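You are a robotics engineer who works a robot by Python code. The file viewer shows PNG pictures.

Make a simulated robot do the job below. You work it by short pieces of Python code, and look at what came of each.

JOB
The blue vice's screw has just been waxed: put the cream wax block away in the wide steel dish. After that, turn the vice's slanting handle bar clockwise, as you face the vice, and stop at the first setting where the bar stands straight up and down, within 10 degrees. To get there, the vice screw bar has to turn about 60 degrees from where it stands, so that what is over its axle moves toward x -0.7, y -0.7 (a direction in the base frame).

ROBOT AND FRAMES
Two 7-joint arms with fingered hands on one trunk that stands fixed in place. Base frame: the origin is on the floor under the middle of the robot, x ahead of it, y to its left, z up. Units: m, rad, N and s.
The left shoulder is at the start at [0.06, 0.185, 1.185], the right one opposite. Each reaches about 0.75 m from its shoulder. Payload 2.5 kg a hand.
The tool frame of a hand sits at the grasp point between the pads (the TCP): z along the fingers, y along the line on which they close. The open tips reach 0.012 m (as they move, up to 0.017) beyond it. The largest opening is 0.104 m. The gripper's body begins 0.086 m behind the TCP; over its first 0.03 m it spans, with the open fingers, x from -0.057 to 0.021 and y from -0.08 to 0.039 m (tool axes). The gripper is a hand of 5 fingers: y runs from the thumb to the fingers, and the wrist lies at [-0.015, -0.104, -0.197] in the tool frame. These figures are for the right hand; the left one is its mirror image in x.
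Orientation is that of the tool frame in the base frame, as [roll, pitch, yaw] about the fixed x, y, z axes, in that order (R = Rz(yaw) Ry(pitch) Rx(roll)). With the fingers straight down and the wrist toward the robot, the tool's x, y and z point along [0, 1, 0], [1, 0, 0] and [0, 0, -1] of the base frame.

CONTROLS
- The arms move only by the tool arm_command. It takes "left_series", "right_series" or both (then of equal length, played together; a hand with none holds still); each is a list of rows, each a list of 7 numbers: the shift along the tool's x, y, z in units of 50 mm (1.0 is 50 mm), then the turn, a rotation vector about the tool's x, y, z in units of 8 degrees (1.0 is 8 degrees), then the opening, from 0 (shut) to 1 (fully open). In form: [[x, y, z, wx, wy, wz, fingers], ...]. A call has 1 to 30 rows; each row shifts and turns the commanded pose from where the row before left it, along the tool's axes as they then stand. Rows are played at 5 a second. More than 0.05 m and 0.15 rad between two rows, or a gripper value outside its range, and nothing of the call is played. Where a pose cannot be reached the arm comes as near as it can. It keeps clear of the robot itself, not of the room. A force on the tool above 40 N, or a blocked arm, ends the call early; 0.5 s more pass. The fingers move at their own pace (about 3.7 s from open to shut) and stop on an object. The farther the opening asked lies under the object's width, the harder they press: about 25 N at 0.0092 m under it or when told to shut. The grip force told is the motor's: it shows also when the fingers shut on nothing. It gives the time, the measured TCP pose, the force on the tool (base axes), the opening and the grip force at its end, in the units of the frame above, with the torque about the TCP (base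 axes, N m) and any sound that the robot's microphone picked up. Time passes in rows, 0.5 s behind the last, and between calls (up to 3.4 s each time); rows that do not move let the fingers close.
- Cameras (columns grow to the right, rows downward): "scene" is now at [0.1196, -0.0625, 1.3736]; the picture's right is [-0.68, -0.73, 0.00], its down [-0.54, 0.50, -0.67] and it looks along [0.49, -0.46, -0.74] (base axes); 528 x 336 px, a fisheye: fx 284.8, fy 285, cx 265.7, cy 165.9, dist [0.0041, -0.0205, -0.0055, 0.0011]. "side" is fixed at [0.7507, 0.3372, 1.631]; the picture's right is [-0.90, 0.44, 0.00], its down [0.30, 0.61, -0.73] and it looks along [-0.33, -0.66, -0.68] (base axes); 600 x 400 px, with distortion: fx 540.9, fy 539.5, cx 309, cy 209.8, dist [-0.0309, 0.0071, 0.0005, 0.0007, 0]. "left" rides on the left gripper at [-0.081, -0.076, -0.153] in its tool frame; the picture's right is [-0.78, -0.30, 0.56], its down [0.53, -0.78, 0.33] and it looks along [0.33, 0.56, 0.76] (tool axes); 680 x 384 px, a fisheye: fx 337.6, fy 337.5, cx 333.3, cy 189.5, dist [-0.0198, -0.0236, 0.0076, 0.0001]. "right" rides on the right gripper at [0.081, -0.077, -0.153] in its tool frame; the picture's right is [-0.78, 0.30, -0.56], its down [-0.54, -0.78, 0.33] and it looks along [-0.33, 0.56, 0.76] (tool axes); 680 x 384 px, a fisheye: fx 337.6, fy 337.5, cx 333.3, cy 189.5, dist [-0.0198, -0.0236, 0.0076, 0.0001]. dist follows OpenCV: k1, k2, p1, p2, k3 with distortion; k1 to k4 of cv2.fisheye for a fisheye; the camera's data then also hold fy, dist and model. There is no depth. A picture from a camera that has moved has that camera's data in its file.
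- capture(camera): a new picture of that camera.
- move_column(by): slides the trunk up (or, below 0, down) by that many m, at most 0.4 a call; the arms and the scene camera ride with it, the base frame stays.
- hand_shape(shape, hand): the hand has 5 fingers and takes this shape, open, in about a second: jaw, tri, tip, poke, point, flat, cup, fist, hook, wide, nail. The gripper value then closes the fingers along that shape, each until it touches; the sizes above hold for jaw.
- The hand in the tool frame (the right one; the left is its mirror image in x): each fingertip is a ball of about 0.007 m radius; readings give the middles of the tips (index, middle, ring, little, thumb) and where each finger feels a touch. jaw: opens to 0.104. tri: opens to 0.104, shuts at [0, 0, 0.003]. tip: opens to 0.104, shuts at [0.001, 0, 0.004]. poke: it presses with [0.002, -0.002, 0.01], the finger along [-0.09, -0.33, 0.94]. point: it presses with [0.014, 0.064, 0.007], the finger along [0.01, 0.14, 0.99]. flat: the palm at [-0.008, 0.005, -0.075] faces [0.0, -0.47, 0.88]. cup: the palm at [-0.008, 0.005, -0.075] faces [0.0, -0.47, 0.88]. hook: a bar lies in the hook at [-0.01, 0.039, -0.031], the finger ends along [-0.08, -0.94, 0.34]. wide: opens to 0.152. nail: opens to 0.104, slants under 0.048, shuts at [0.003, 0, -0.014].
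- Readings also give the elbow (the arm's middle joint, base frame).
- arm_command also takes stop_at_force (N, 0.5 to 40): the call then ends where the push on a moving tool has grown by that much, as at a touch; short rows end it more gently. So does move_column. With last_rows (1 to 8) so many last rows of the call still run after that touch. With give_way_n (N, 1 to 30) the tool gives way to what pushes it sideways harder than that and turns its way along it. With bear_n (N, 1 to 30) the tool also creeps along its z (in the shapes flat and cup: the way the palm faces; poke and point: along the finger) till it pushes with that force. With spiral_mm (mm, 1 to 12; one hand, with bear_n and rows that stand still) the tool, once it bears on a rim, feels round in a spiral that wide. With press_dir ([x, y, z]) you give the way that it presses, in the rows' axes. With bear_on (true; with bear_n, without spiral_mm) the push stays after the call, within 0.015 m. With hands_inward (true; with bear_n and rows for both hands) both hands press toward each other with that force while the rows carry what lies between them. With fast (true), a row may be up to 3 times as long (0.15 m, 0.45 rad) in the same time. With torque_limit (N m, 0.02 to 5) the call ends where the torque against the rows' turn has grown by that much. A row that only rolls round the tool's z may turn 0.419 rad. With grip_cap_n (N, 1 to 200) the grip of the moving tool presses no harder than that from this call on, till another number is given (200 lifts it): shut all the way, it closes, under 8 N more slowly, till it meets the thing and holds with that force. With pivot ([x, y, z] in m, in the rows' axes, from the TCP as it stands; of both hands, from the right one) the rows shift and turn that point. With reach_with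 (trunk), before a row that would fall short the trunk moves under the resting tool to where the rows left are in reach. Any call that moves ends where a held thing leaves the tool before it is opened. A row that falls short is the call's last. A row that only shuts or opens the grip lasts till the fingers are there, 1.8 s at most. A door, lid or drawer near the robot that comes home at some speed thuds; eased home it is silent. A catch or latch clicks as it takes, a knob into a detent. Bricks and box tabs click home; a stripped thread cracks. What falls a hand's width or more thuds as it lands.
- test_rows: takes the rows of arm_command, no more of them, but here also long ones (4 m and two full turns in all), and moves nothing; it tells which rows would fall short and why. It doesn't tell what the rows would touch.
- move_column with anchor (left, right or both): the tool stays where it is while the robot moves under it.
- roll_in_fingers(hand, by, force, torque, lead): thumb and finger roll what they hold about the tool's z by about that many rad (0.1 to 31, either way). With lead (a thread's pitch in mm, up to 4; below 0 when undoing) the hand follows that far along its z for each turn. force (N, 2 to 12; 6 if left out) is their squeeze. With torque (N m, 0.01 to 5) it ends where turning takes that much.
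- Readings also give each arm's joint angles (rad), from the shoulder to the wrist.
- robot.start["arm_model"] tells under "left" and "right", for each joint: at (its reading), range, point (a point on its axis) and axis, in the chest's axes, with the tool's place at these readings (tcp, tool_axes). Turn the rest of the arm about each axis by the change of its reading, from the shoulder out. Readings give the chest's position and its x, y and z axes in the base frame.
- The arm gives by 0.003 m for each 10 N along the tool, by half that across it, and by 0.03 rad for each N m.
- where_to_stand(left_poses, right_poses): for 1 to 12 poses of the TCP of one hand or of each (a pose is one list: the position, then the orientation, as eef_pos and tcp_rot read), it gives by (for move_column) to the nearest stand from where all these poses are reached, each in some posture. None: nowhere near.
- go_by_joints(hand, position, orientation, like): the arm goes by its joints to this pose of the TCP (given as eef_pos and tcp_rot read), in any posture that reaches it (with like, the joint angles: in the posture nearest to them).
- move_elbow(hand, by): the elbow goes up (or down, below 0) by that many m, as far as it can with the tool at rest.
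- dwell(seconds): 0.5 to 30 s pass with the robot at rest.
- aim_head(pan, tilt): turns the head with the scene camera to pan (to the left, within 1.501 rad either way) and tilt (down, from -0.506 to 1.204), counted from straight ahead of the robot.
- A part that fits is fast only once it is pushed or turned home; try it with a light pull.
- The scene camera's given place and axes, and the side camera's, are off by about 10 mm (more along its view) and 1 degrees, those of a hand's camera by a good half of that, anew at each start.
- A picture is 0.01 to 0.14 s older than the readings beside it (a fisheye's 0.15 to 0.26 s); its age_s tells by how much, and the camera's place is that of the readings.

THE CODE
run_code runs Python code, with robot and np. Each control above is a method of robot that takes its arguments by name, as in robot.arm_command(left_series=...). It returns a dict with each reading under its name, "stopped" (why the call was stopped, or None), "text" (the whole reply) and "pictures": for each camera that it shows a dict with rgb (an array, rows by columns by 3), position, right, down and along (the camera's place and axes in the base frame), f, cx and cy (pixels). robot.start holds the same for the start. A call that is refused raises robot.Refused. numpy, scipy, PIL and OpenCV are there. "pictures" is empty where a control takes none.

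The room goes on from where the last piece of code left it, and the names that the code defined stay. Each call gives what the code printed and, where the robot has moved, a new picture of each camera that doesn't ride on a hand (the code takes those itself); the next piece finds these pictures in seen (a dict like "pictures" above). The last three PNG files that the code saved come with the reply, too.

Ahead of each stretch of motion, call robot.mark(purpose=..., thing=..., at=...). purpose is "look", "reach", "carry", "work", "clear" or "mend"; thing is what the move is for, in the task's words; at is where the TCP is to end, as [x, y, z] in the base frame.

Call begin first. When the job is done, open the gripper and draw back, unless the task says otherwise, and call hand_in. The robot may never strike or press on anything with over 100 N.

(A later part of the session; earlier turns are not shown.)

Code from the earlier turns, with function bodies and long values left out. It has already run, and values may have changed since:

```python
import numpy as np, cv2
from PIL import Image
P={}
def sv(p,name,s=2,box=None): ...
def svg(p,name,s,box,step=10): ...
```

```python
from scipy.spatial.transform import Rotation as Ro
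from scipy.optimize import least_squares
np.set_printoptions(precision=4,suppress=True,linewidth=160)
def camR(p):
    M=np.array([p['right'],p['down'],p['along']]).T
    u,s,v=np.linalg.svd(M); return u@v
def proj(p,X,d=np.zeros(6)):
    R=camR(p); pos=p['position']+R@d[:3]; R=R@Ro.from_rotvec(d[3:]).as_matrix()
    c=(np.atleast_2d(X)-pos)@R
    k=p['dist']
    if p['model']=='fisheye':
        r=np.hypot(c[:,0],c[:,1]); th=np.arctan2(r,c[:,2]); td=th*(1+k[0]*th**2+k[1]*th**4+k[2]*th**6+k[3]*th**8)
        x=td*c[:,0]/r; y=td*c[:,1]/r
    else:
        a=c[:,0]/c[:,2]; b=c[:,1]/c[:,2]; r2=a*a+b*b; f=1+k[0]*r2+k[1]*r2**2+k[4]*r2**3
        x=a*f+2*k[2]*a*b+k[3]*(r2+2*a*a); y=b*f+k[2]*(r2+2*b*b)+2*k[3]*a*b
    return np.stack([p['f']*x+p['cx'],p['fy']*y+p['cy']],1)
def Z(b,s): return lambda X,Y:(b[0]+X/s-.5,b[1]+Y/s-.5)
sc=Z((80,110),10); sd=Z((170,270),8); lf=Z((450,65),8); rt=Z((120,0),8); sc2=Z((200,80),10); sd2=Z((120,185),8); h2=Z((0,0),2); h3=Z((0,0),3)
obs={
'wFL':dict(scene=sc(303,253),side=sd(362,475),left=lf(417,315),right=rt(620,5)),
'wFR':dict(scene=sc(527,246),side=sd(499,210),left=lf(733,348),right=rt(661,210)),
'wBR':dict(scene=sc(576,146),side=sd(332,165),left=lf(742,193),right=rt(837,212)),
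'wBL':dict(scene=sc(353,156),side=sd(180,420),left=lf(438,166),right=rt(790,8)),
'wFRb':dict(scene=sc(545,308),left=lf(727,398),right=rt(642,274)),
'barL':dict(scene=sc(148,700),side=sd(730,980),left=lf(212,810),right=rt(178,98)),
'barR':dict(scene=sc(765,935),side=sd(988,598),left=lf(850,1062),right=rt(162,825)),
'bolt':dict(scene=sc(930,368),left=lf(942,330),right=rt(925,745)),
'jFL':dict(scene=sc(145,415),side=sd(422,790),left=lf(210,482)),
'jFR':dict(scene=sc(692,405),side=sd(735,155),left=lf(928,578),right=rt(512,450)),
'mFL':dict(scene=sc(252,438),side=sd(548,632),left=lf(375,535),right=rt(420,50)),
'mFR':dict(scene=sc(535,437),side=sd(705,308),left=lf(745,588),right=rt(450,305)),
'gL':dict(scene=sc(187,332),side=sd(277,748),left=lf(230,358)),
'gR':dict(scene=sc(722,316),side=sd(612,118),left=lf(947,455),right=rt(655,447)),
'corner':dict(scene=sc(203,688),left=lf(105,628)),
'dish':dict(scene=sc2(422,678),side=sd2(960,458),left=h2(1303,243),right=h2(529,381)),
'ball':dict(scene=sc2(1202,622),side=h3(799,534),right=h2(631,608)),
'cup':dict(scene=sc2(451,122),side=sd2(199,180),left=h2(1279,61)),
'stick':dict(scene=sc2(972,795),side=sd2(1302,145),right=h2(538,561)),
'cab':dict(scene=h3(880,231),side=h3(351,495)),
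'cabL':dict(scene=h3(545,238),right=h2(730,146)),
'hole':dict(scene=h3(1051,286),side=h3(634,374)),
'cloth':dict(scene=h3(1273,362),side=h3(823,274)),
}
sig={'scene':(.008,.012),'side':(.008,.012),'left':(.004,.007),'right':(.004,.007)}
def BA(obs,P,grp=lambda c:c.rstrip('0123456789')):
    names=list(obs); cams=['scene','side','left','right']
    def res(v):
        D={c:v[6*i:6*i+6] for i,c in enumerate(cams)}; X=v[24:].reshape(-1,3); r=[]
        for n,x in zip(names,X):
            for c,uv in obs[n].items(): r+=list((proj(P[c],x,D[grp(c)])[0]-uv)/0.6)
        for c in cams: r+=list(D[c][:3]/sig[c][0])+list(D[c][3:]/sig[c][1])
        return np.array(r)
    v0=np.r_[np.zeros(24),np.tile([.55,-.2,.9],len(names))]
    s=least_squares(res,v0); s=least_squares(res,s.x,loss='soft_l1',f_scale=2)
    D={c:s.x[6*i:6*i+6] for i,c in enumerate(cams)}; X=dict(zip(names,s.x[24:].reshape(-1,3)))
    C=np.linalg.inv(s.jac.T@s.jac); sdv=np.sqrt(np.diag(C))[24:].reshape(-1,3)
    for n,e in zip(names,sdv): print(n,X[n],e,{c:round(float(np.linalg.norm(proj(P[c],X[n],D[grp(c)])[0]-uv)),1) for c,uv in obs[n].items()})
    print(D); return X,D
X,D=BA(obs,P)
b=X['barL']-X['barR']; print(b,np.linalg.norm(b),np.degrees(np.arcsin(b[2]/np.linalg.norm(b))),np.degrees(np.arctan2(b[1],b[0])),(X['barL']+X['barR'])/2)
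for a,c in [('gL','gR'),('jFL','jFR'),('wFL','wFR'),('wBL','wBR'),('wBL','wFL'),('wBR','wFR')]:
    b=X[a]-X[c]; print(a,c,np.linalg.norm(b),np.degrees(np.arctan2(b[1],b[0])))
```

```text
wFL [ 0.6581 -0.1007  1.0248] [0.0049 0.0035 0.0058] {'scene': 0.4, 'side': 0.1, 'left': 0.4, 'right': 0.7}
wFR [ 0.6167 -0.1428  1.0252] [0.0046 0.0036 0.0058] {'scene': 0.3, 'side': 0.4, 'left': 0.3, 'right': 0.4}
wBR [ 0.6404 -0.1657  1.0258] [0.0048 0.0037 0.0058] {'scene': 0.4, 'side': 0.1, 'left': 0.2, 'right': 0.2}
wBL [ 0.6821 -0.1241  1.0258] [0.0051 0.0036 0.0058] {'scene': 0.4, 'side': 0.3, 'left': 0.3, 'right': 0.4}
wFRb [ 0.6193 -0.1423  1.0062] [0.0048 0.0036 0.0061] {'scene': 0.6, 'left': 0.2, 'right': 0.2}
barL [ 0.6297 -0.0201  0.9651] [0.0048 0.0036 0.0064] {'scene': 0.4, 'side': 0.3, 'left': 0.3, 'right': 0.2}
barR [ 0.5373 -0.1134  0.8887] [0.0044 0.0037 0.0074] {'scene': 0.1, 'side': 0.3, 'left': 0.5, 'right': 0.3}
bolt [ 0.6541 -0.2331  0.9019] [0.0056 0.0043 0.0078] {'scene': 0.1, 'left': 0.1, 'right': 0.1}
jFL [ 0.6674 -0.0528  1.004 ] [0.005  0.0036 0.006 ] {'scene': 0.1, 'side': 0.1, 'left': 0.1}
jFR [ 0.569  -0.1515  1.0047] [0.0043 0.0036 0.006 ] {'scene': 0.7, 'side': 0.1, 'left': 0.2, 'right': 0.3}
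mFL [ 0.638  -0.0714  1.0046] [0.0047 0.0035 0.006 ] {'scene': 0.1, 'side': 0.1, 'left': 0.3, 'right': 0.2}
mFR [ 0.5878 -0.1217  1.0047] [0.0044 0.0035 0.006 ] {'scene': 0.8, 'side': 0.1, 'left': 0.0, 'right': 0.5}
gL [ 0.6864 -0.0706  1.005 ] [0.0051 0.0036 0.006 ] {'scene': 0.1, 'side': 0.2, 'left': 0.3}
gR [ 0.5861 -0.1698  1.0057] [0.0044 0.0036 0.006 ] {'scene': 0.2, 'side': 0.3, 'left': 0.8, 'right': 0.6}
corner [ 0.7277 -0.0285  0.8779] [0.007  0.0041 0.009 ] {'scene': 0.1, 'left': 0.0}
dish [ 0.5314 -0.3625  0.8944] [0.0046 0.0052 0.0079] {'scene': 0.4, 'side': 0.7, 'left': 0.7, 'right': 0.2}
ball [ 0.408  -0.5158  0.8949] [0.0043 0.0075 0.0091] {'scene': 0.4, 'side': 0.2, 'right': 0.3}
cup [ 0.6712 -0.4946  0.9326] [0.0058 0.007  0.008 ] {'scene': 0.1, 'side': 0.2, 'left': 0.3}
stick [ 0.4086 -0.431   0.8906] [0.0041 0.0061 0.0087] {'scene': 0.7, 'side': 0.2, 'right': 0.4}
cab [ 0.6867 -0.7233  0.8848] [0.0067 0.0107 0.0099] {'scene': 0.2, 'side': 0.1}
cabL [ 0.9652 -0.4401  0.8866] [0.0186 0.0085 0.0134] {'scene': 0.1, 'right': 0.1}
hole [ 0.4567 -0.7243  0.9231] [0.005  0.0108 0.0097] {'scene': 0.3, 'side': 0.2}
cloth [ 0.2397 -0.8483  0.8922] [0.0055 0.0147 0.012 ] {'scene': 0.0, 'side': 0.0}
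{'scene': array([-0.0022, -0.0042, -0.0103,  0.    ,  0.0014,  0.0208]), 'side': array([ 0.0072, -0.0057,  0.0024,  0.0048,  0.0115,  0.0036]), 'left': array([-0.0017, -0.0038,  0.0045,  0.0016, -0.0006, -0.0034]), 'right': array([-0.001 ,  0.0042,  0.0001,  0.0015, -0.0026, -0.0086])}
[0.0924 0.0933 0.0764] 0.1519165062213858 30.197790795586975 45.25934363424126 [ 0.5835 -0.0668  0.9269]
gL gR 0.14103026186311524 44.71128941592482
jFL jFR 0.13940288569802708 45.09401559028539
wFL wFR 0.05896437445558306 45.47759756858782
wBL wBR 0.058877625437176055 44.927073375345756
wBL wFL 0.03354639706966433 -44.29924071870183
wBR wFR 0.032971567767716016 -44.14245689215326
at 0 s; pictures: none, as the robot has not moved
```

```python
# dish rim fit
rim={'side':[sd2(*q) for q in [(629,390),(690,262),(800,187),(960,153),(1150,195),(1271,350),(1200,510),(1060,588),(900,603),(740,565)]],
     'scene':[sc2(*q) for q in [(109,620),(170,510),(300,428),(520,403),(660,465),(722,580),(660,735),(465,812),(365,824),(190,765)]]}
def rr(v):
    t=np.linspace(0,2*np.pi,1500); C=np.c_[v[0]+v[3]*np.cos(t),v[1]+v[3]*np.sin(t),0*t+v[2]]; o=[]
    for c in rim:
        uv=proj(P[c],C,D[c]); o+=[np.linalg.norm(uv-q,axis=1).min() for q in rim[c]]
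    return o
s=least_squares(rr,[.53,-.36,.92,.075]); print('rim',s.x,np.max(s.fun))
A=np.array([1,-1,0])/2**.5; L=np.array([1,1,0])/2**.5; U=np.array([0,0,1.])
AM=robot.start['arm_model']; chest=np.array(robot.start['chest position']); CA=np.array(robot.start['chest axes']).T
def fk(h,q,dz=0):
    m=AM[h]; R=np.eye(3); t=np.zeros(3); pts=[]
    for i in range(7):
        p=np.array(m['point'][i]); ax=np.array(m['axis'][i]); ax=ax/np.linalg.norm(ax)
        pts.append(chest+CA@(R@p+t)+U*dz)
        Ri=Ro.from_rotvec(ax*(q[i]-m['at'][i])).as_matrix(); t=t+R@(p-Ri@p); R=R@Ri
    return chest+CA@(R@np.array(m['tcp'])+t)+U*dz, CA@R@np.array(m['tool_axes']).T, pts
def ik(h,p,R,q0,dz=0):
    rg=np.array(AM[h]['range'])
    def f(q):
        a,b,_=fk(h,q,dz); return np.r_[(a-p)*100,Ro.from_matrix(b.T@R).as_rotvec()*20,(q-q0)*.1]
    s=least_squares(f,np.clip(q0,rg[:,0]+.01,rg[:,1]-.01),bounds=(rg[:,0],rg[:,1])); return s.x,np.linalg.norm(s.fun[:3])/100,np.linalg.norm(s.fun[3:6])/20
def rot(ax,deg): return Ro.from_rotvec(np.array(ax)*np.radians(deg)).as_matrix()
def pose(r,h): return np.array(r[h+'_eef_pos']),Ro.from_euler('xyz',r[h+'_tcp_rot']).as_matrix()
def torows(p0,R0,path):
    rows=[]
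    for p,R,g in path:
        rows.append([float(x) for x in np.r_[R0.T@(p-p0)/.05,Ro.from_matrix(R0.T@R).as_rotvec()/np.radians(8),g]]); p0,R0=p,R
    return rows
def ease(n): t=np.arange(1,n+1)/n; return .5-.5*np.cos(np.pi*t)
def bez(pts,s):
    pts=[np.array(x,float) for x in pts]
    while len(pts)>1: pts=[a+(b-a)*s for a,b in zip(pts,pts[1:])]
    return pts[0]
def slerp(R0,R1,s): return R0@Ro.from_rotvec(Ro.from_matrix(R0.T@R1).as_rotvec()*s).as_matrix()
def curve(pts,R0,R1,g0,g1,n): return [(bez(pts,s),slerp(R0,R1,s),g0+(g1-g0)*s) for s in ease(n)]
def mx(rows): a=np.array(rows); return np.linalg.norm(a[:,:3],axis=1).max()*.05,np.linalg.norm(a[:,3:6],axis=1).max()*np.radians(8)
W=np.mean([X[k] for k in ['wFL','wFR','wBR','wBL']],0); print(W)
Rd=np.array([L,A,-U]).T
p0,R0=pose(robot.start,'right')
for ty,tx in [(0,0),(10,0),(15,0),(12,5),(15,5),(20,0)]:
    Rg=Rd@rot([0,1,0],ty)@rot([1,0,0],-tx); pg=W+L*.004-U*.008
    pre=pg-Rg[:,2]*.06
    print(ty,tx,Rg[:,2],ik('right',pg,Rg,np.array(AM['right']['at'])))
    path=curve([p0,pre-Rg[:,2]*.08,pre],R0,Rg,1,.62,16)+curve([pre,pg],Rg,Rg,.62,.62,5)
    print(robot.test_rows(right_series=torows(p0,R0,path))['text'])
H=(X['barL']+X['barR'])/2
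for h in ['left','right']:
  for sgn in [1,-1]:
    for end in [1,-1]:
        q=np.array(AM[h]['at']); print(h,sgn,end)
        for ang in [30,60,90]:
            e=L*np.cos(np.radians(ang))+U*np.sin(np.radians(ang)); x=sgn*e; R=np.array([x,np.cross(A,x),A]).T
            q,e1,e2=ik(h,H+end*e*.05,R,q); print('  ',ang,q,round(e1,4),round(e2,3),fk(h,q)[2][3])
```

```text
rim [ 0.5295 -0.3627  0.9225  0.0749] 0.7461034628596618
[ 0.6493 -0.1333  1.0254]
0 0 [ 0.  0. -1.] (array([-1.1519,  2.5656,  1.0307,  1.4738,  1.2469, -1.0539,  1.7631]), np.float64(0.06743822051836684), np.float64(0.30763198864794883))
right hand would fall short: row 8, 9, 10, 11, 12, 13, 15 (row 8: joint 1, 2 at its end (1 is at the shoulder); short by 0.007 m and 0.017 rad; another posture of the arm reaches the last pose; with reach_with the robot looks for a place from which the rows are in reach)
right fingertips at the last pose, as now bent (base frame): [[0.697, -0.166, 1.014], [0.685, -0.179, 1.013], [0.673, -0.191, 1.017], [0.661, -0.2, 1.036], [0.61, -0.088, 1.014]]
10 0 [ 0.1228  0.1228 -0.9848] (array([-1.1519,  2.5656,  0.9991,  1.4776,  1.2225, -0.9661,  1.879 ]), np.float64(0.05439703841749623), np.float64(0.2283369113102646))
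right hand would fall short: row 9, 10, 11, 12, 13, 15, 20 (row 9: joint 1, 2 at its end (1 is at the shoulder); short by 0.005 m and 0.017 rad; another posture of the arm reaches the last pose; with reach_with the robot looks for a place from which the rows are in reach)
right fingertips at the last pose, as now bent (base frame): [[0.697, -0.166, 1.015], [0.686, -0.179, 1.011], [0.674, -0.191, 1.012], [0.66, -0.202, 1.028], [0.61, -0.088, 1.014]]
15 0 [ 0.183   0.183  -0.9659] (array([-1.1519,  2.5656,  0.9801,  1.4822,  1.2006, -0.9192,  1.9462]), np.float64(0.048030504136491514), np.float64(0.19117284016447128))
right hand would fall short: row 10, 11, 12, 13, 15, 19, 21 (row 10: joint 1, 2 at its end (1 is at the shoulder); short by 0.013 m and 0.035 rad; another posture of the arm reaches the last pose; with reach_with the robot looks for a place from which the rows are in reach)
right fingertips at the last pose, as now bent (base frame): [[0.697, -0.166, 1.015], [0.687, -0.178, 1.01], [0.674, -0.191, 1.009], [0.659, -0.203, 1.024], [0.61, -0.088, 1.014]]
12 5 [ 0.2081  0.0848 -0.9744] (array([-1.1519,  2.5656,  0.9878,  1.5241,  1.1102, -0.9794,  1.9829]), np.float64(0.05309725910231613), np.float64(0.22075348360354635))
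right hand would fall short: row 10, 11, 12, 13, 14, 18, 20 (row 10: joint 1, 2 at its end (1 is at the shoulder); short by 0.021 m and 0.052 rad; another posture of the arm reaches the last pose; with reach_with the robot looks for a place from which the rows are in reach)
right fingertips at the last pose, as now bent (base frame): [[0.696, -0.167, 1.02], [0.685, -0.179, 1.016], [0.673, -0.192, 1.016], [0.657, -0.202, 1.031], [0.611, -0.087, 1.009]]
15 5 [ 0.2439  0.1207 -0.9623] (array([-1.1519,  2.5656,  0.9764,  1.5279,  1.0932, -0.9549,  2.0295]), np.float64(0.04956308303690785), np.float64(0.20011143651646904))
right hand would fall short: row 10, 11, 12, 13, 14, 18, 20 (row 10: joint 1, 2 at its end (1 is at the shoulder); short by 0.009 m and 0.017 rad; another posture of the arm reaches the last pose; with reach_with the robot looks for a place from which the rows are in reach)
right fingertips at the last pose, as now bent (base frame): [[0.696, -0.167, 1.02], [0.685, -0.179, 1.015], [0.673, -0.191, 1.015], [0.657, -0.202, 1.029], [0.611, -0.087, 1.01]]
20 0 [ 0.2418  0.2418 -0.9397] (array([-1.1519,  2.5656,  0.9585,  1.4888,  1.1699, -0.8704,  2.0221]), np.float64(0.04182275419396317), np.float64(0.1562338613165519))
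right hand would fall short: row 11, 12, 13, 14, 17, 18, 19, 20 (row 11: joint 1, 2 at its end (1 is at the shoulder); short by 0.012 m and 0.035 rad; another posture of the arm reaches the last pose; with reach_with the robot looks for a place from which the rows are in reach)
right fingertips at the last pose, as now bent (base frame): [[0.697, -0.166, 1.016], [0.687, -0.178, 1.009], [0.675, -0.19, 1.007], [0.659, -0.203, 1.02], [0.61, -0.088, 1.014]]
left 1 1
   30 [ 0.9817  0.005  -1.6836  0.1531  0.8042  1.3837  0.1183] 0.0151 0.081 [0.2841 0.166  1.033 ]
   60 [ 1.0953  0.0229 -1.8284  0.1518  0.6312  1.4111 -0.1647] 0.0039 0.021 [0.2988 0.1714 1.0567]
   90 [ 1.1777 -0.0504 -1.9828  0.0349  0.4689  1.4302 -0.4155] 0.0131 0.07 [0.3059 0.1526 1.0746]
left 1 -1
   30 [ 0.8415 -0.1065 -1.6997  0.1536  0.8112  1.4082 -0.0578] 0.0107 0.058 [0.2576 0.1361 1.0056]
   60 [ 0.928  -0.0447 -1.823   0.1519  0.6298  1.3565 -0.3454] 0.0136 0.072 [0.273  0.1531 1.0198]
   90 [ 1.0288 -0.0078 -1.9453  0.1519  0.4617  1.2623 -0.6138] 0.0086 0.044 [0.2881 0.1638 1.0395]
left -1 1
   30 [ 0.5337 -0.0039 -0.4827  1.4648  0.1528 -0.9192  2.6245] 0.0 0.0 [0.2133 0.1743 0.9616]
   60 [ 0.4439 -0.0232 -0.6087  1.5129 -0.3884 -0.7574  2.6311] 0.0 0.0 [0.1913 0.1669 0.9485]
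   90 [ 0.4234  0.013  -0.7838  1.42   -1.0757 -0.6538  2.9051] 0.0 0.0 [0.1846 0.174  0.9445]
left -1 -1
   30 [ 0.2913 -0.1768 -0.5233  1.4978 -0.147  -0.8233  2.679 ] 0.0 0.0 [0.1531 0.1273 0.937 ]
   60 [ 0.2502 -0.1861 -0.5449  1.2959 -0.8226 -0.4947  2.8508] 0.0 0.0 [0.1425 0.1245 0.934 ]
   90 [ 0.2325 -0.2449 -0.3628  1.1875 -1.57   -0.2685  3.002 ] 0.0108 0.114 [0.1388 0.1123 0.9361]
right 1 1
   30 [ 0.9157 -0.4014 -1.5753  0.2513 -0.7872 -1.8228  2.5189] 0.0494 0.276 [ 0.2515 -0.0615  1.0383]
   60 [ 1.0069 -0.4014 -1.5697  0.3366 -0.4736 -1.9701  2.9817] 0.0498 0.275 [ 0.2641 -0.0616  1.0564]
   90 [ 0.7991 -0.4014 -0.6584  0.7265 -1.2708 -1.9317  3.002 ] 0.0479 0.292 [ 0.2464 -0.0687  1.0264]
right 1 -1
   30 [ 0.8013 -0.3826 -1.9085  0.153  -0.426  -1.9398  2.7261] 0.0314 0.174 [ 0.2309 -0.0671  1.0109]
   60 [ 0.7204 -0.4014 -0.7749  0.3327 -1.3368 -1.8626  3.002 ] 0.0503 0.285 [ 0.2317 -0.0671  1.0118]
   90 [ 0.6142 -0.4014 -0.5052  0.7705 -1.3753 -1.7445  3.002 ] 0.0673 0.448 [ 0.216  -0.071   0.9951]
right -1 1
   30 [-1.1519  2.5656  0.8757  1.9217  0.6713 -0.7988 -0.4677] 0.1178 0.52 [ 0.2803 -0.3196  1.2687]
   60 [-1.1519  2.5656  0.8206  1.9846  0.2993 -0.8656  0.1669] 0.0948 0.429 [ 0.2803 -0.3202  1.2678]
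   90 [-1.1519  2.5656  0.7125  2.0664 -0.0472 -1.07    0.7738] 0.0856 0.419 [ 0.2801 -0.3215  1.2661]
right -1 -1
   30 [-1.1519  2.5656  0.7162  2.0386  0.5594 -0.8866 -0.2594] 0.0935 0.438 [ 0.2801 -0.3215  1.2661]
   60 [-1.1519  2.5656  0.6068  2.0435  0.1413 -0.8381  0.3987] 0.1069 0.464 [ 0.2798 -0.3229  1.2645]
   90 [-1.1519  2.5656  0.5488  2.0353 -0.157  -0.9129  0.9596] 0.1294 0.558 [ 0.2796 -0.3238  1.2637]
at 0 s; pictures: scene, side
```

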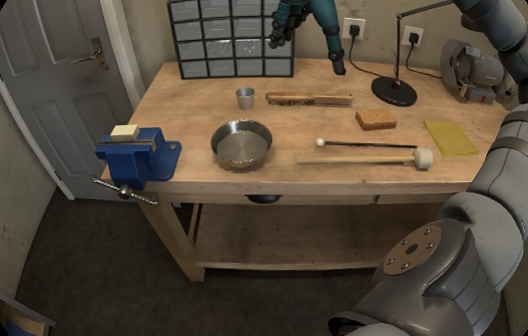

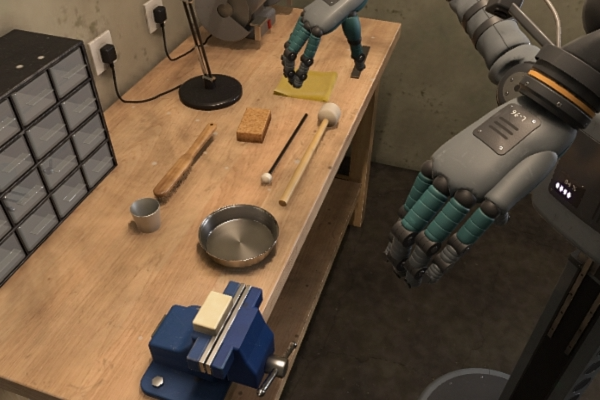

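```python
rng=np.random.default_rng(0)
def allik(h,p,R,dz=0,n=14):
    rg=np.array(AM[h]['range']); out=[]
    for i in range(n):
        q0=np.array(AM[h]['at']) if i==0 else rng.uniform(rg[:,0],rg[:,1])
        q,e1,e2=ik(h,p,R,q0,dz)
        if e1<.001 and e2<.01: out.append((round(float(np.minimum(q-rg[:,0],rg[:,1]-q).min()),2),q,fk(h,q,dz)[2][3]))
    return sorted(out,key=lambda o:-o[0])
DC=np.array([.5305,-.3626,.890])
for h,ty,tx,yaw in [('right',15,0,0),('right',0,0,0),('right',0,8,90),('left',0,0,0),('left',-10,8,0),('left',0,15,0)]:
    Rg=rot(U,yaw)@Rd@rot([0,1,0],ty)@rot([1,0,0],-tx); pg=W-U*.008
    for nm,p in [('wax',pg),('dish',DC+U*.012)]:
        print(h,ty,tx,yaw,nm)
        for o in allik(h,p,Rg)[:3]: print('   ',*o)
```

```text
right 15 0 0 wax
    0.73 [ 1.7108  0.3263 -1.7747  1.0397 -2.0332  1.2518 -1.4432] [ 0.3206 -0.2534  1.2175]
    0.44 [ 1.255   0.1903 -0.7786  1.0399  0.3052 -1.5721  1.325 ] [ 0.3196 -0.2227  1.1153]
    0.4 [ 1.4414  0.307  -1.2181  1.0397 -2.4603  1.4641 -1.6166] [ 0.3223 -0.2491  1.1579]
right 15 0 0 dish
    0.74 [ 0.5428  0.9131 -0.4374  1.6127  0.5413 -1.2696  1.2002] [ 0.1648 -0.3939  1.0473]
    0.54 [ 0.5305  0.1484  0.4088  1.6126 -0.0835 -1.4638  0.3961] [ 0.211  -0.2332  0.965 ]
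    0.54 [ 0.4812  0.2842  0.2731  1.6125  0.0388 -1.4673  0.5487] [ 0.197  -0.2663  0.9655]
right 0 0 0 wax
    0.43 [ 1.6222  0.0237 -1.5417  0.5117  0.9504 -1.4421  1.296 ] [ 0.3306 -0.1719  1.1994]
    0.42 [ 1.6935  0.0162 -1.8265  0.5129 -1.9149  1.3748 -1.8094] [ 0.3295 -0.1705  1.213 ]
    0.41 [ 1.7205  0.0077 -1.9384  0.5134  1.336  -1.3462  1.3413] [ 0.3288 -0.1689  1.2182]
right 0 0 0 dish
    0.51 [ 0.7653  0.8233 -0.643   1.5036  0.4429 -1.4976  1.1187] [ 0.2054 -0.3753  1.0574]
    0.28 [ 1.8195  0.9059 -2.2809  1.5036  1.033  -1.0087  1.6652] [ 0.2368 -0.3885  1.2163]
    0.25 [ 1.8418  0.8935 -2.3193  1.5036  1.0466 -0.9917  1.6769] [ 0.2383 -0.3866  1.2202]
right 0 8 90 wax
    0.53 [ 1.363   0.326  -0.7508  0.6609 -1.8385  1.194   2.4759] [ 0.3182 -0.259   1.1456]
    0.49 [ 1.2747  0.0888  0.0507  0.6611  0.5685 -1.4096 -0.8294] [ 0.3236 -0.2104  1.1256]
    0.48 [ 1.2743  0.0835  0.0663  0.6623  0.5536 -1.4128 -0.8338] [ 0.3237 -0.2093  1.1255]
right 0 8 90 dish
    0.87 [ 1.3101  1.0497 -1.5647  0.9068 -0.7606  0.9463  1.8584] [ 0.2073 -0.4096  1.146 ]
    0.78 [ 0.8477  0.8968 -0.5287  0.9075  1.6652 -1.2309 -1.1273] [ 0.2043 -0.39    1.0812]
    0.77 [ 1.0885  1.0244 -1.128   0.9082  2.0891 -1.0417 -1.1928] [ 0.2025 -0.4067  1.1203]
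left 0 0 0 wax
left 0 0 0 dish
left -10 8 0 wax
left -10 8 0 dish
left 0 15 0 wax
left 0 15 0 dish
at 0 s; pictures: none, as the robot has not moved
```

```python
Rg=Rd@rot([0,1,0],10); pg=W+L*.004-U*.008
pre=pg+U*.07-L*.01
q0=np.array(AM['right']['at'])
qp,e1,e2=ik('right',pre,Rg,np.array([1.3,.25,-.85,1.0,.35,-1.55,1.3])); print(qp,e1,e2)
path=[]
for s in ease(20):
    q=q0+(qp-q0)*s; p,R,pts=fk('right',q); path.append((p,R,1-.38*s)); print(round(s,2),p,R[:,2],R[:,1],pts[3],pts[5])
rows=torows(p0,R0,path); print(mx(rows))
r=robot.test_rows(right_series=rows); print(r.keys()); print(r['text'])
```

```text
[ 1.482   0.1368 -0.8341  0.8714  0.3947 -1.6822  1.2264] 2.0613970182931753e-06 1.523150785074798e-05
0.01 [ 0.3521 -0.3541  1.2083] [ 0.0069  0.0091 -1.    ] [ 0.9999 -0.0118  0.0067] [ 0.0335 -0.4375  1.2799] [ 0.2462 -0.3697  1.4047]
0.02 [ 0.3568 -0.3612  1.2063] [ 0.0197  0.0367 -0.9992] [ 0.999  -0.0425  0.0181] [ 0.036  -0.4406  1.2717] [ 0.2479 -0.3791  1.4009]
0.05 [ 0.3645 -0.3724  1.202 ] [ 0.0392  0.081  -0.996 ] [ 0.9953 -0.092   0.0317] [ 0.0407 -0.4452  1.2585] [ 0.2515 -0.3937  1.3939]
0.1 [ 0.3755 -0.386   1.1941] [ 0.0626  0.139  -0.9883] [ 0.9868 -0.1572  0.0404] [ 0.0486 -0.45    1.2407] [ 0.2579 -0.4117  1.3826]
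0.15 [ 0.3902 -0.4     1.1815] [ 0.0861  0.2066 -0.9747] [ 0.9719 -0.2324  0.0366] [ 0.0607 -0.4539  1.2193] [ 0.2684 -0.4308  1.3666]
0.21 [ 0.4089 -0.4114  1.1637] [ 0.1055  0.2785 -0.9546] [ 0.9507 -0.31    0.0146] [ 0.0775 -0.4554  1.1958] [ 0.2844 -0.4477  1.346 ]
0.27 [ 0.4318 -0.417   1.1411] [ 0.1165  0.3487 -0.93  ] [ 0.924  -0.3815 -0.0273] [ 0.0997 -0.453   1.1721] [ 0.3069 -0.4589  1.3219]
0.35 [ 0.4587 -0.4141  1.1157] [ 0.1164  0.4108 -0.9043] [ 0.8937 -0.4406 -0.0851] [ 0.1266 -0.4457  1.1504] [ 0.3359 -0.4612  1.2966]
0.42 [ 0.4883 -0.4011  1.0901] [ 0.1047  0.4586 -0.8825] [ 0.8617 -0.4849 -0.1498] [ 0.1573 -0.4328  1.1327] [ 0.3702 -0.4521  1.273 ]
0.5 [ 0.5188 -0.3782  1.0674] [ 0.0836  0.4873 -0.8692] [ 0.8297 -0.5171 -0.2101] [ 0.1898 -0.4144  1.1206] [ 0.4074 -0.4309  1.254 ]
0.58 [ 0.5479 -0.3475  1.0502] [ 0.058   0.4937 -0.8677] [ 0.7999 -0.543  -0.2554] [ 0.2219 -0.3912  1.1148] [ 0.4439 -0.3984  1.2416]
0.65 [ 0.5738 -0.3121  1.0398] [ 0.0346  0.477  -0.8782] [ 0.7745 -0.5682 -0.2781] [ 0.2514 -0.3643  1.1152] [ 0.4766 -0.357   1.2362]
0.73 [ 0.5954 -0.2757  1.0366] [ 0.0195  0.4395 -0.8981] [ 0.755  -0.5954 -0.2749] [ 0.2766 -0.3355  1.1207] [ 0.5028 -0.3103  1.2373]
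0.79 [ 0.6123 -0.241   1.0397] [ 0.0171  0.386  -0.9224] [ 0.7413 -0.6239 -0.2474] [ 0.2964 -0.3064  1.1298] [ 0.5214 -0.2622  1.243 ]
0.85 [ 0.6249 -0.2102  1.0475] [ 0.0279  0.3238 -0.9457] [ 0.732  -0.6509 -0.2013] [ 0.3108 -0.279   1.1406] [ 0.5327 -0.2164  1.2512]
0.9 [ 0.6337 -0.1844  1.058 ] [ 0.0491  0.2608 -0.9642] [ 0.7249 -0.6734 -0.1452] [ 0.3202 -0.2546  1.1514] [ 0.5379 -0.1759  1.2599]
0.95 [ 0.6394 -0.164   1.069 ] [ 0.0751  0.2043 -0.976 ] [ 0.7186 -0.6897 -0.0891] [ 0.3258 -0.2346  1.1609] [ 0.5391 -0.1427  1.2678]
0.98 [ 0.6428 -0.1493  1.0786] [ 0.0995  0.1602 -0.9821] [ 0.7129 -0.7    -0.042 ] [ 0.3286 -0.2197  1.1683] [ 0.5383 -0.1183  1.2739]
0.99 [ 0.6445 -0.1405  1.0851] [ 0.1167  0.1323 -0.9843] [ 0.7087 -0.7055 -0.0108] [ 0.3299 -0.2106  1.1729] [ 0.537  -0.1034  1.2777]
1.0 [ 0.6451 -0.1376  1.0874] [ 0.1228  0.1228 -0.9848] [ 0.7071 -0.7071  0.    ] [ 0.3302 -0.2076  1.1745] [ 0.5365 -0.0984  1.279 ]
(np.float64(0.0456939278016895), np.float64(0.11426766907564839))
dict_keys(['stopped', 'text', 'right hand would fall short', 'right fingertips at the last pose, as now bent (base frame)', 'pictures'])
right hand would fall short: row 15, 16, 17, 18, 20 (row 15: joint 1, 2 at its end (1 is at the shoulder); short by 0.023 m and 0.052 rad; another posture of the arm reaches the last pose; with reach_with the robot looks for a place from which the rows are in reach)
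right fingertips at the last pose, as now bent (base frame): [[0.69, -0.173, 1.085], [0.679, -0.185, 1.081], [0.667, -0.198, 1.082], [0.652, -0.209, 1.098], [0.603, -0.095, 1.084]]
at 0 s; pictures: scene, side
```

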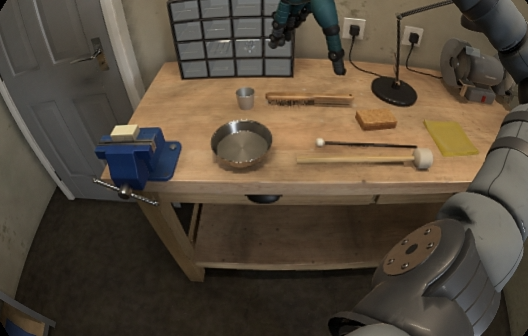

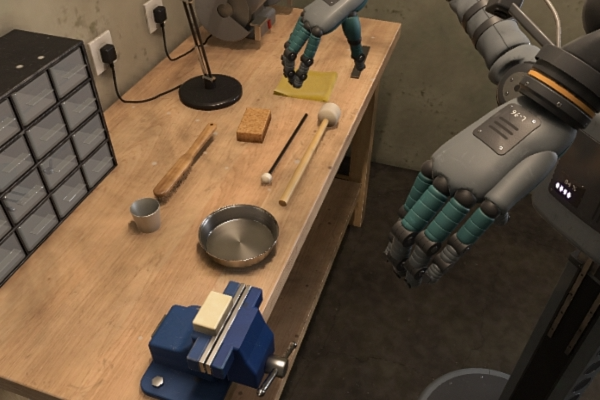

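```python
pre=pg+U*.10-L*.015
qp,e1,e2=ik('right',pre,Rg,np.array([1.55,.25,-1.1,1.0,.55,-1.55,1.3])); print(qp,e1,e2)
zs=[fk('right',q0+(qp-q0)*s)[0] for s in np.linspace(0,1,11)]; print(np.array(zs))
assert min(z[2] for z in zs)>1.06
def eul(R): return [float(x) for x in Ro.from_matrix(R).as_euler('xyz')]
def fl(v): return [float(x) for x in v]
robot.mark(purpose='reach',thing='cream wax block',at=fl(pg))
r=robot.go_by_joints(hand='right',position=fl(pre),orientation=eul(Rg),like=fl(qp)); print(r['text'])
P['right1']=robot.capture(camera='right')['pictures']['right']; P['left1']=robot.capture(camera='left')['pictures']['left']
sv(P['right1'],'a.png',2); sv(P['left1'],'b.png',2)
for k in ['wFL','wFR','wBR','wBL','barL','barR','gL','gR']: print(k,proj(P['right1'],X[k],D['right']))
```

```text
[ 1.6243  0.1859 -1.0466  0.8426  0.6317 -1.6705  1.277 ] 1.8004987399529215e-06 1.3590717125299868e-05
[[ 0.3506 -0.3516  1.2089]
 [ 0.3748 -0.3846  1.1919]
 [ 0.4039 -0.4037  1.164 ]
 [ 0.4385 -0.4055  1.1311]
 [ 0.4767 -0.3898  1.0993]
 [ 0.5154 -0.3589  1.0736]
 [ 0.5515 -0.3173  1.0574]
 [ 0.5828 -0.2707  1.0526]
 [ 0.6083 -0.2239  1.0603]
 [ 0.628  -0.1803  1.0815]
 [ 0.6415 -0.1411  1.1174]]
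Traceback (most recent call last):
  File "code9", line 5, in <module>
    assert min(z[2] for z in zs)>1.06
           ^^^^^^^^^^^^^^^^^^^^^^^^^^
AssertionError
at 0 s; pictures: none, as the robot has not moved
```

```python
def eul(R): return [float(x) for x in Ro.from_matrix(R).as_euler('xyz')]
def fl(v): return [float(x) for x in v]
pre=pg+U*.105-L*.025
qp,e1,e2=ik('right',pre,Rg,np.array([1.55,.28,-1.1,1.0,.55,-1.55,1.3])); print(qp,e1,e2)
robot.mark(purpose='reach',thing='cream wax block',at=fl(pg))
r=robot.go_by_joints(hand='right',position=fl(pre),orientation=eul(Rg),like=fl(qp)); print(r['text'])
P['right1']=robot.capture(camera='right')['pictures']['right']; P['left1']=robot.capture(camera='left')['pictures']['left']
sv(P['right1'],'a.png',2); sv(P['left1'],'b.png',2)
for k in ['wFL','wFR','wBR','wBL','barL','barR','gL','gR']: print(k,proj(P['right1'],X[k],D['right']))
```

```text
[ 1.6208  0.228  -1.0426  0.9133  0.6445 -1.7051  1.2851] 8.144937335051383e-07 8.41478534362261e-06
clock: 4.6
left_eef_pos: [0.4717, 0.0917, 1.2876]
left_tcp_rot: [-3.137, 0.0, 1.574]
left_contact_force: [-0.6, -0.8, 0.0]
left_wrist_torque: [0.0, 0.02, 0.02]
left_width: 0.1037
left_grip_force: 0.1
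left_shape: jaw
left_fingertips: [[-0.0063, 0.0581, 0.0022], [0.0113, 0.0593, 0.0036], [0.0279, 0.0597, -0.0005], [0.0425, 0.0566, -0.0196], [0.0003, -0.0594, 0.0017]]
left_joint angles: [2.149, 0.443, -1.232, 1.36, 1.44, -1.857, 0.887]
left_elbow: [0.2673, 0.2832, 1.328]
right_eef_pos: [0.6354, -0.1483, 1.1224]
right_tcp_rot: [-3.138, -0.176, 0.784]
right_contact_force: [-0.5, -0.1, 0.9]
right_wrist_torque: [0.0, -0.04, 0.01]
right_width: 0.1037
right_grip_force: 0.1
right_shape: jaw
right_fingertips: [[0.0062, 0.0583, 0.0023], [-0.0106, 0.0583, 0.0035], [-0.0271, 0.0593, -0.0002], [-0.0429, 0.0567, -0.0189], [-0.0002, -0.0591, 0.0024]]
right_joint angles: [1.639, 0.257, -1.089, 0.956, 0.696, -1.712, 1.319]
right_elbow: [0.3238, -0.2379, 1.2128]
trunk travel left (down, up): [-0.74, 0.11]
chest position: [0.0052, 0.0006, 1.1856]
chest axes: [[1.0, 0.0, -0.0046], [0.0, 1.0, 0.0001], [0.0046, -0.0001, 1.0]]
head pan, tilt: [-0.747, 0.831]
wFL [[220.8751 268.0915]]
wFR [[288.0887 300.131 ]]
wBR [[301.7196 264.329 ]]
wBL [[238.2113 231.8705]]
barL [[145.9004 333.2932]]
barR [[258.8352 382.9158]]
gL [[174.7456 250.6074]]
gR [[322.1282 323.4165]]
at 5 s; pictures: scene, side, a.png, b.png
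```

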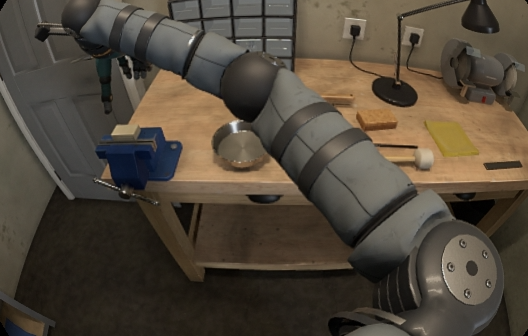

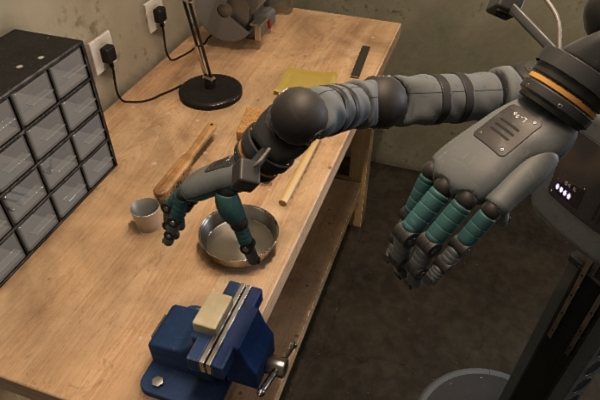

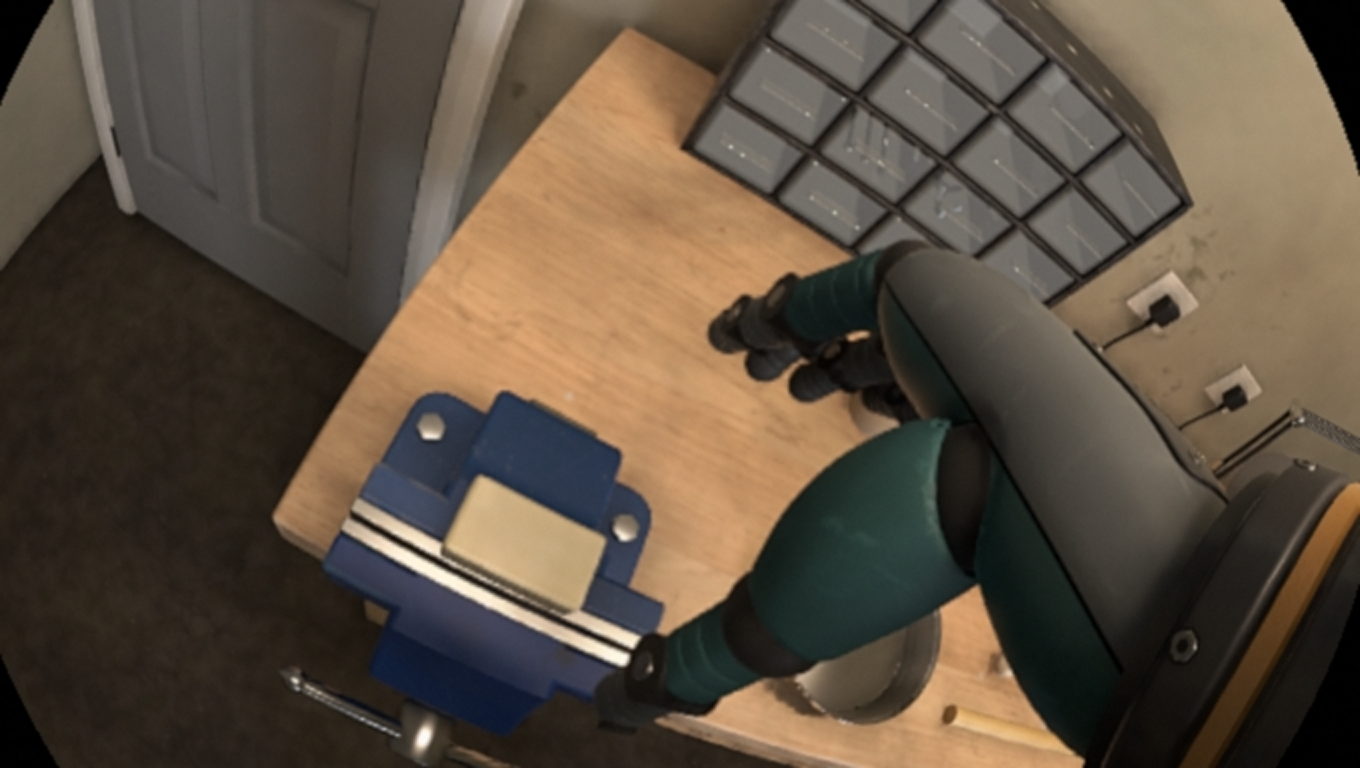

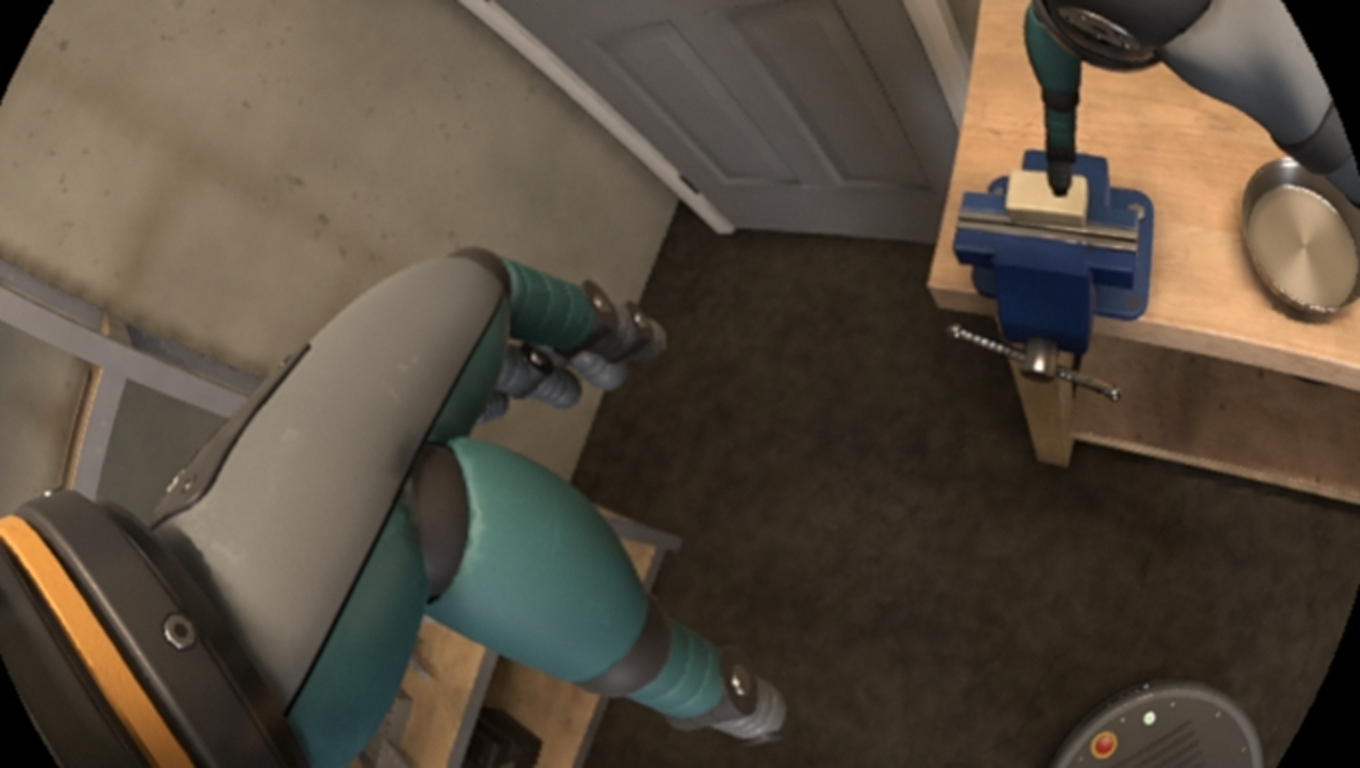

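```python
P['scene1']=seen['scene'];P['side1']=seen['side']; r1=r
svg(P['right1'],'a.png',6,(130,185,350,384))
svg(P['scene1'],'b.png',10,(80,50,170,130))
svg(P['side1'],'c.png',10,(150,200,280,280))
pp,RR=pose(r1,'right'); T=pp+np.array(r1['right_fingertips'])@RR.T
for c in ['scene1','side1','left1','right1']: print(c,proj(P[c],T,D[c[:-1]]))
```

```text
scene1 [[126.8081  76.5661]
 [133.8922  77.5001]
 [140.9506  76.2468]
 [146.7568  69.6015]
 [105.7405 110.41  ]]
side1 [[167.9232 244.6328]
 [174.4471 238.4171]
 [179.6949 229.4592]
 [186.1466 212.5139]
 [252.6964 262.6867]]
left1 [[526.7069  20.2035]
 [538.8101  23.0533]
 [550.7612  22.9627]
 [563.2735  16.6726]
 [526.7986  92.8859]]
right1 [[353.0655 162.2962]
 [370.9041 177.2924]
 [392.3246 187.6893]
 [427.1247 194.2713]
 [297.5491 343.2794]]
at 5 s; pictures: a.png, b.png, c.png
```

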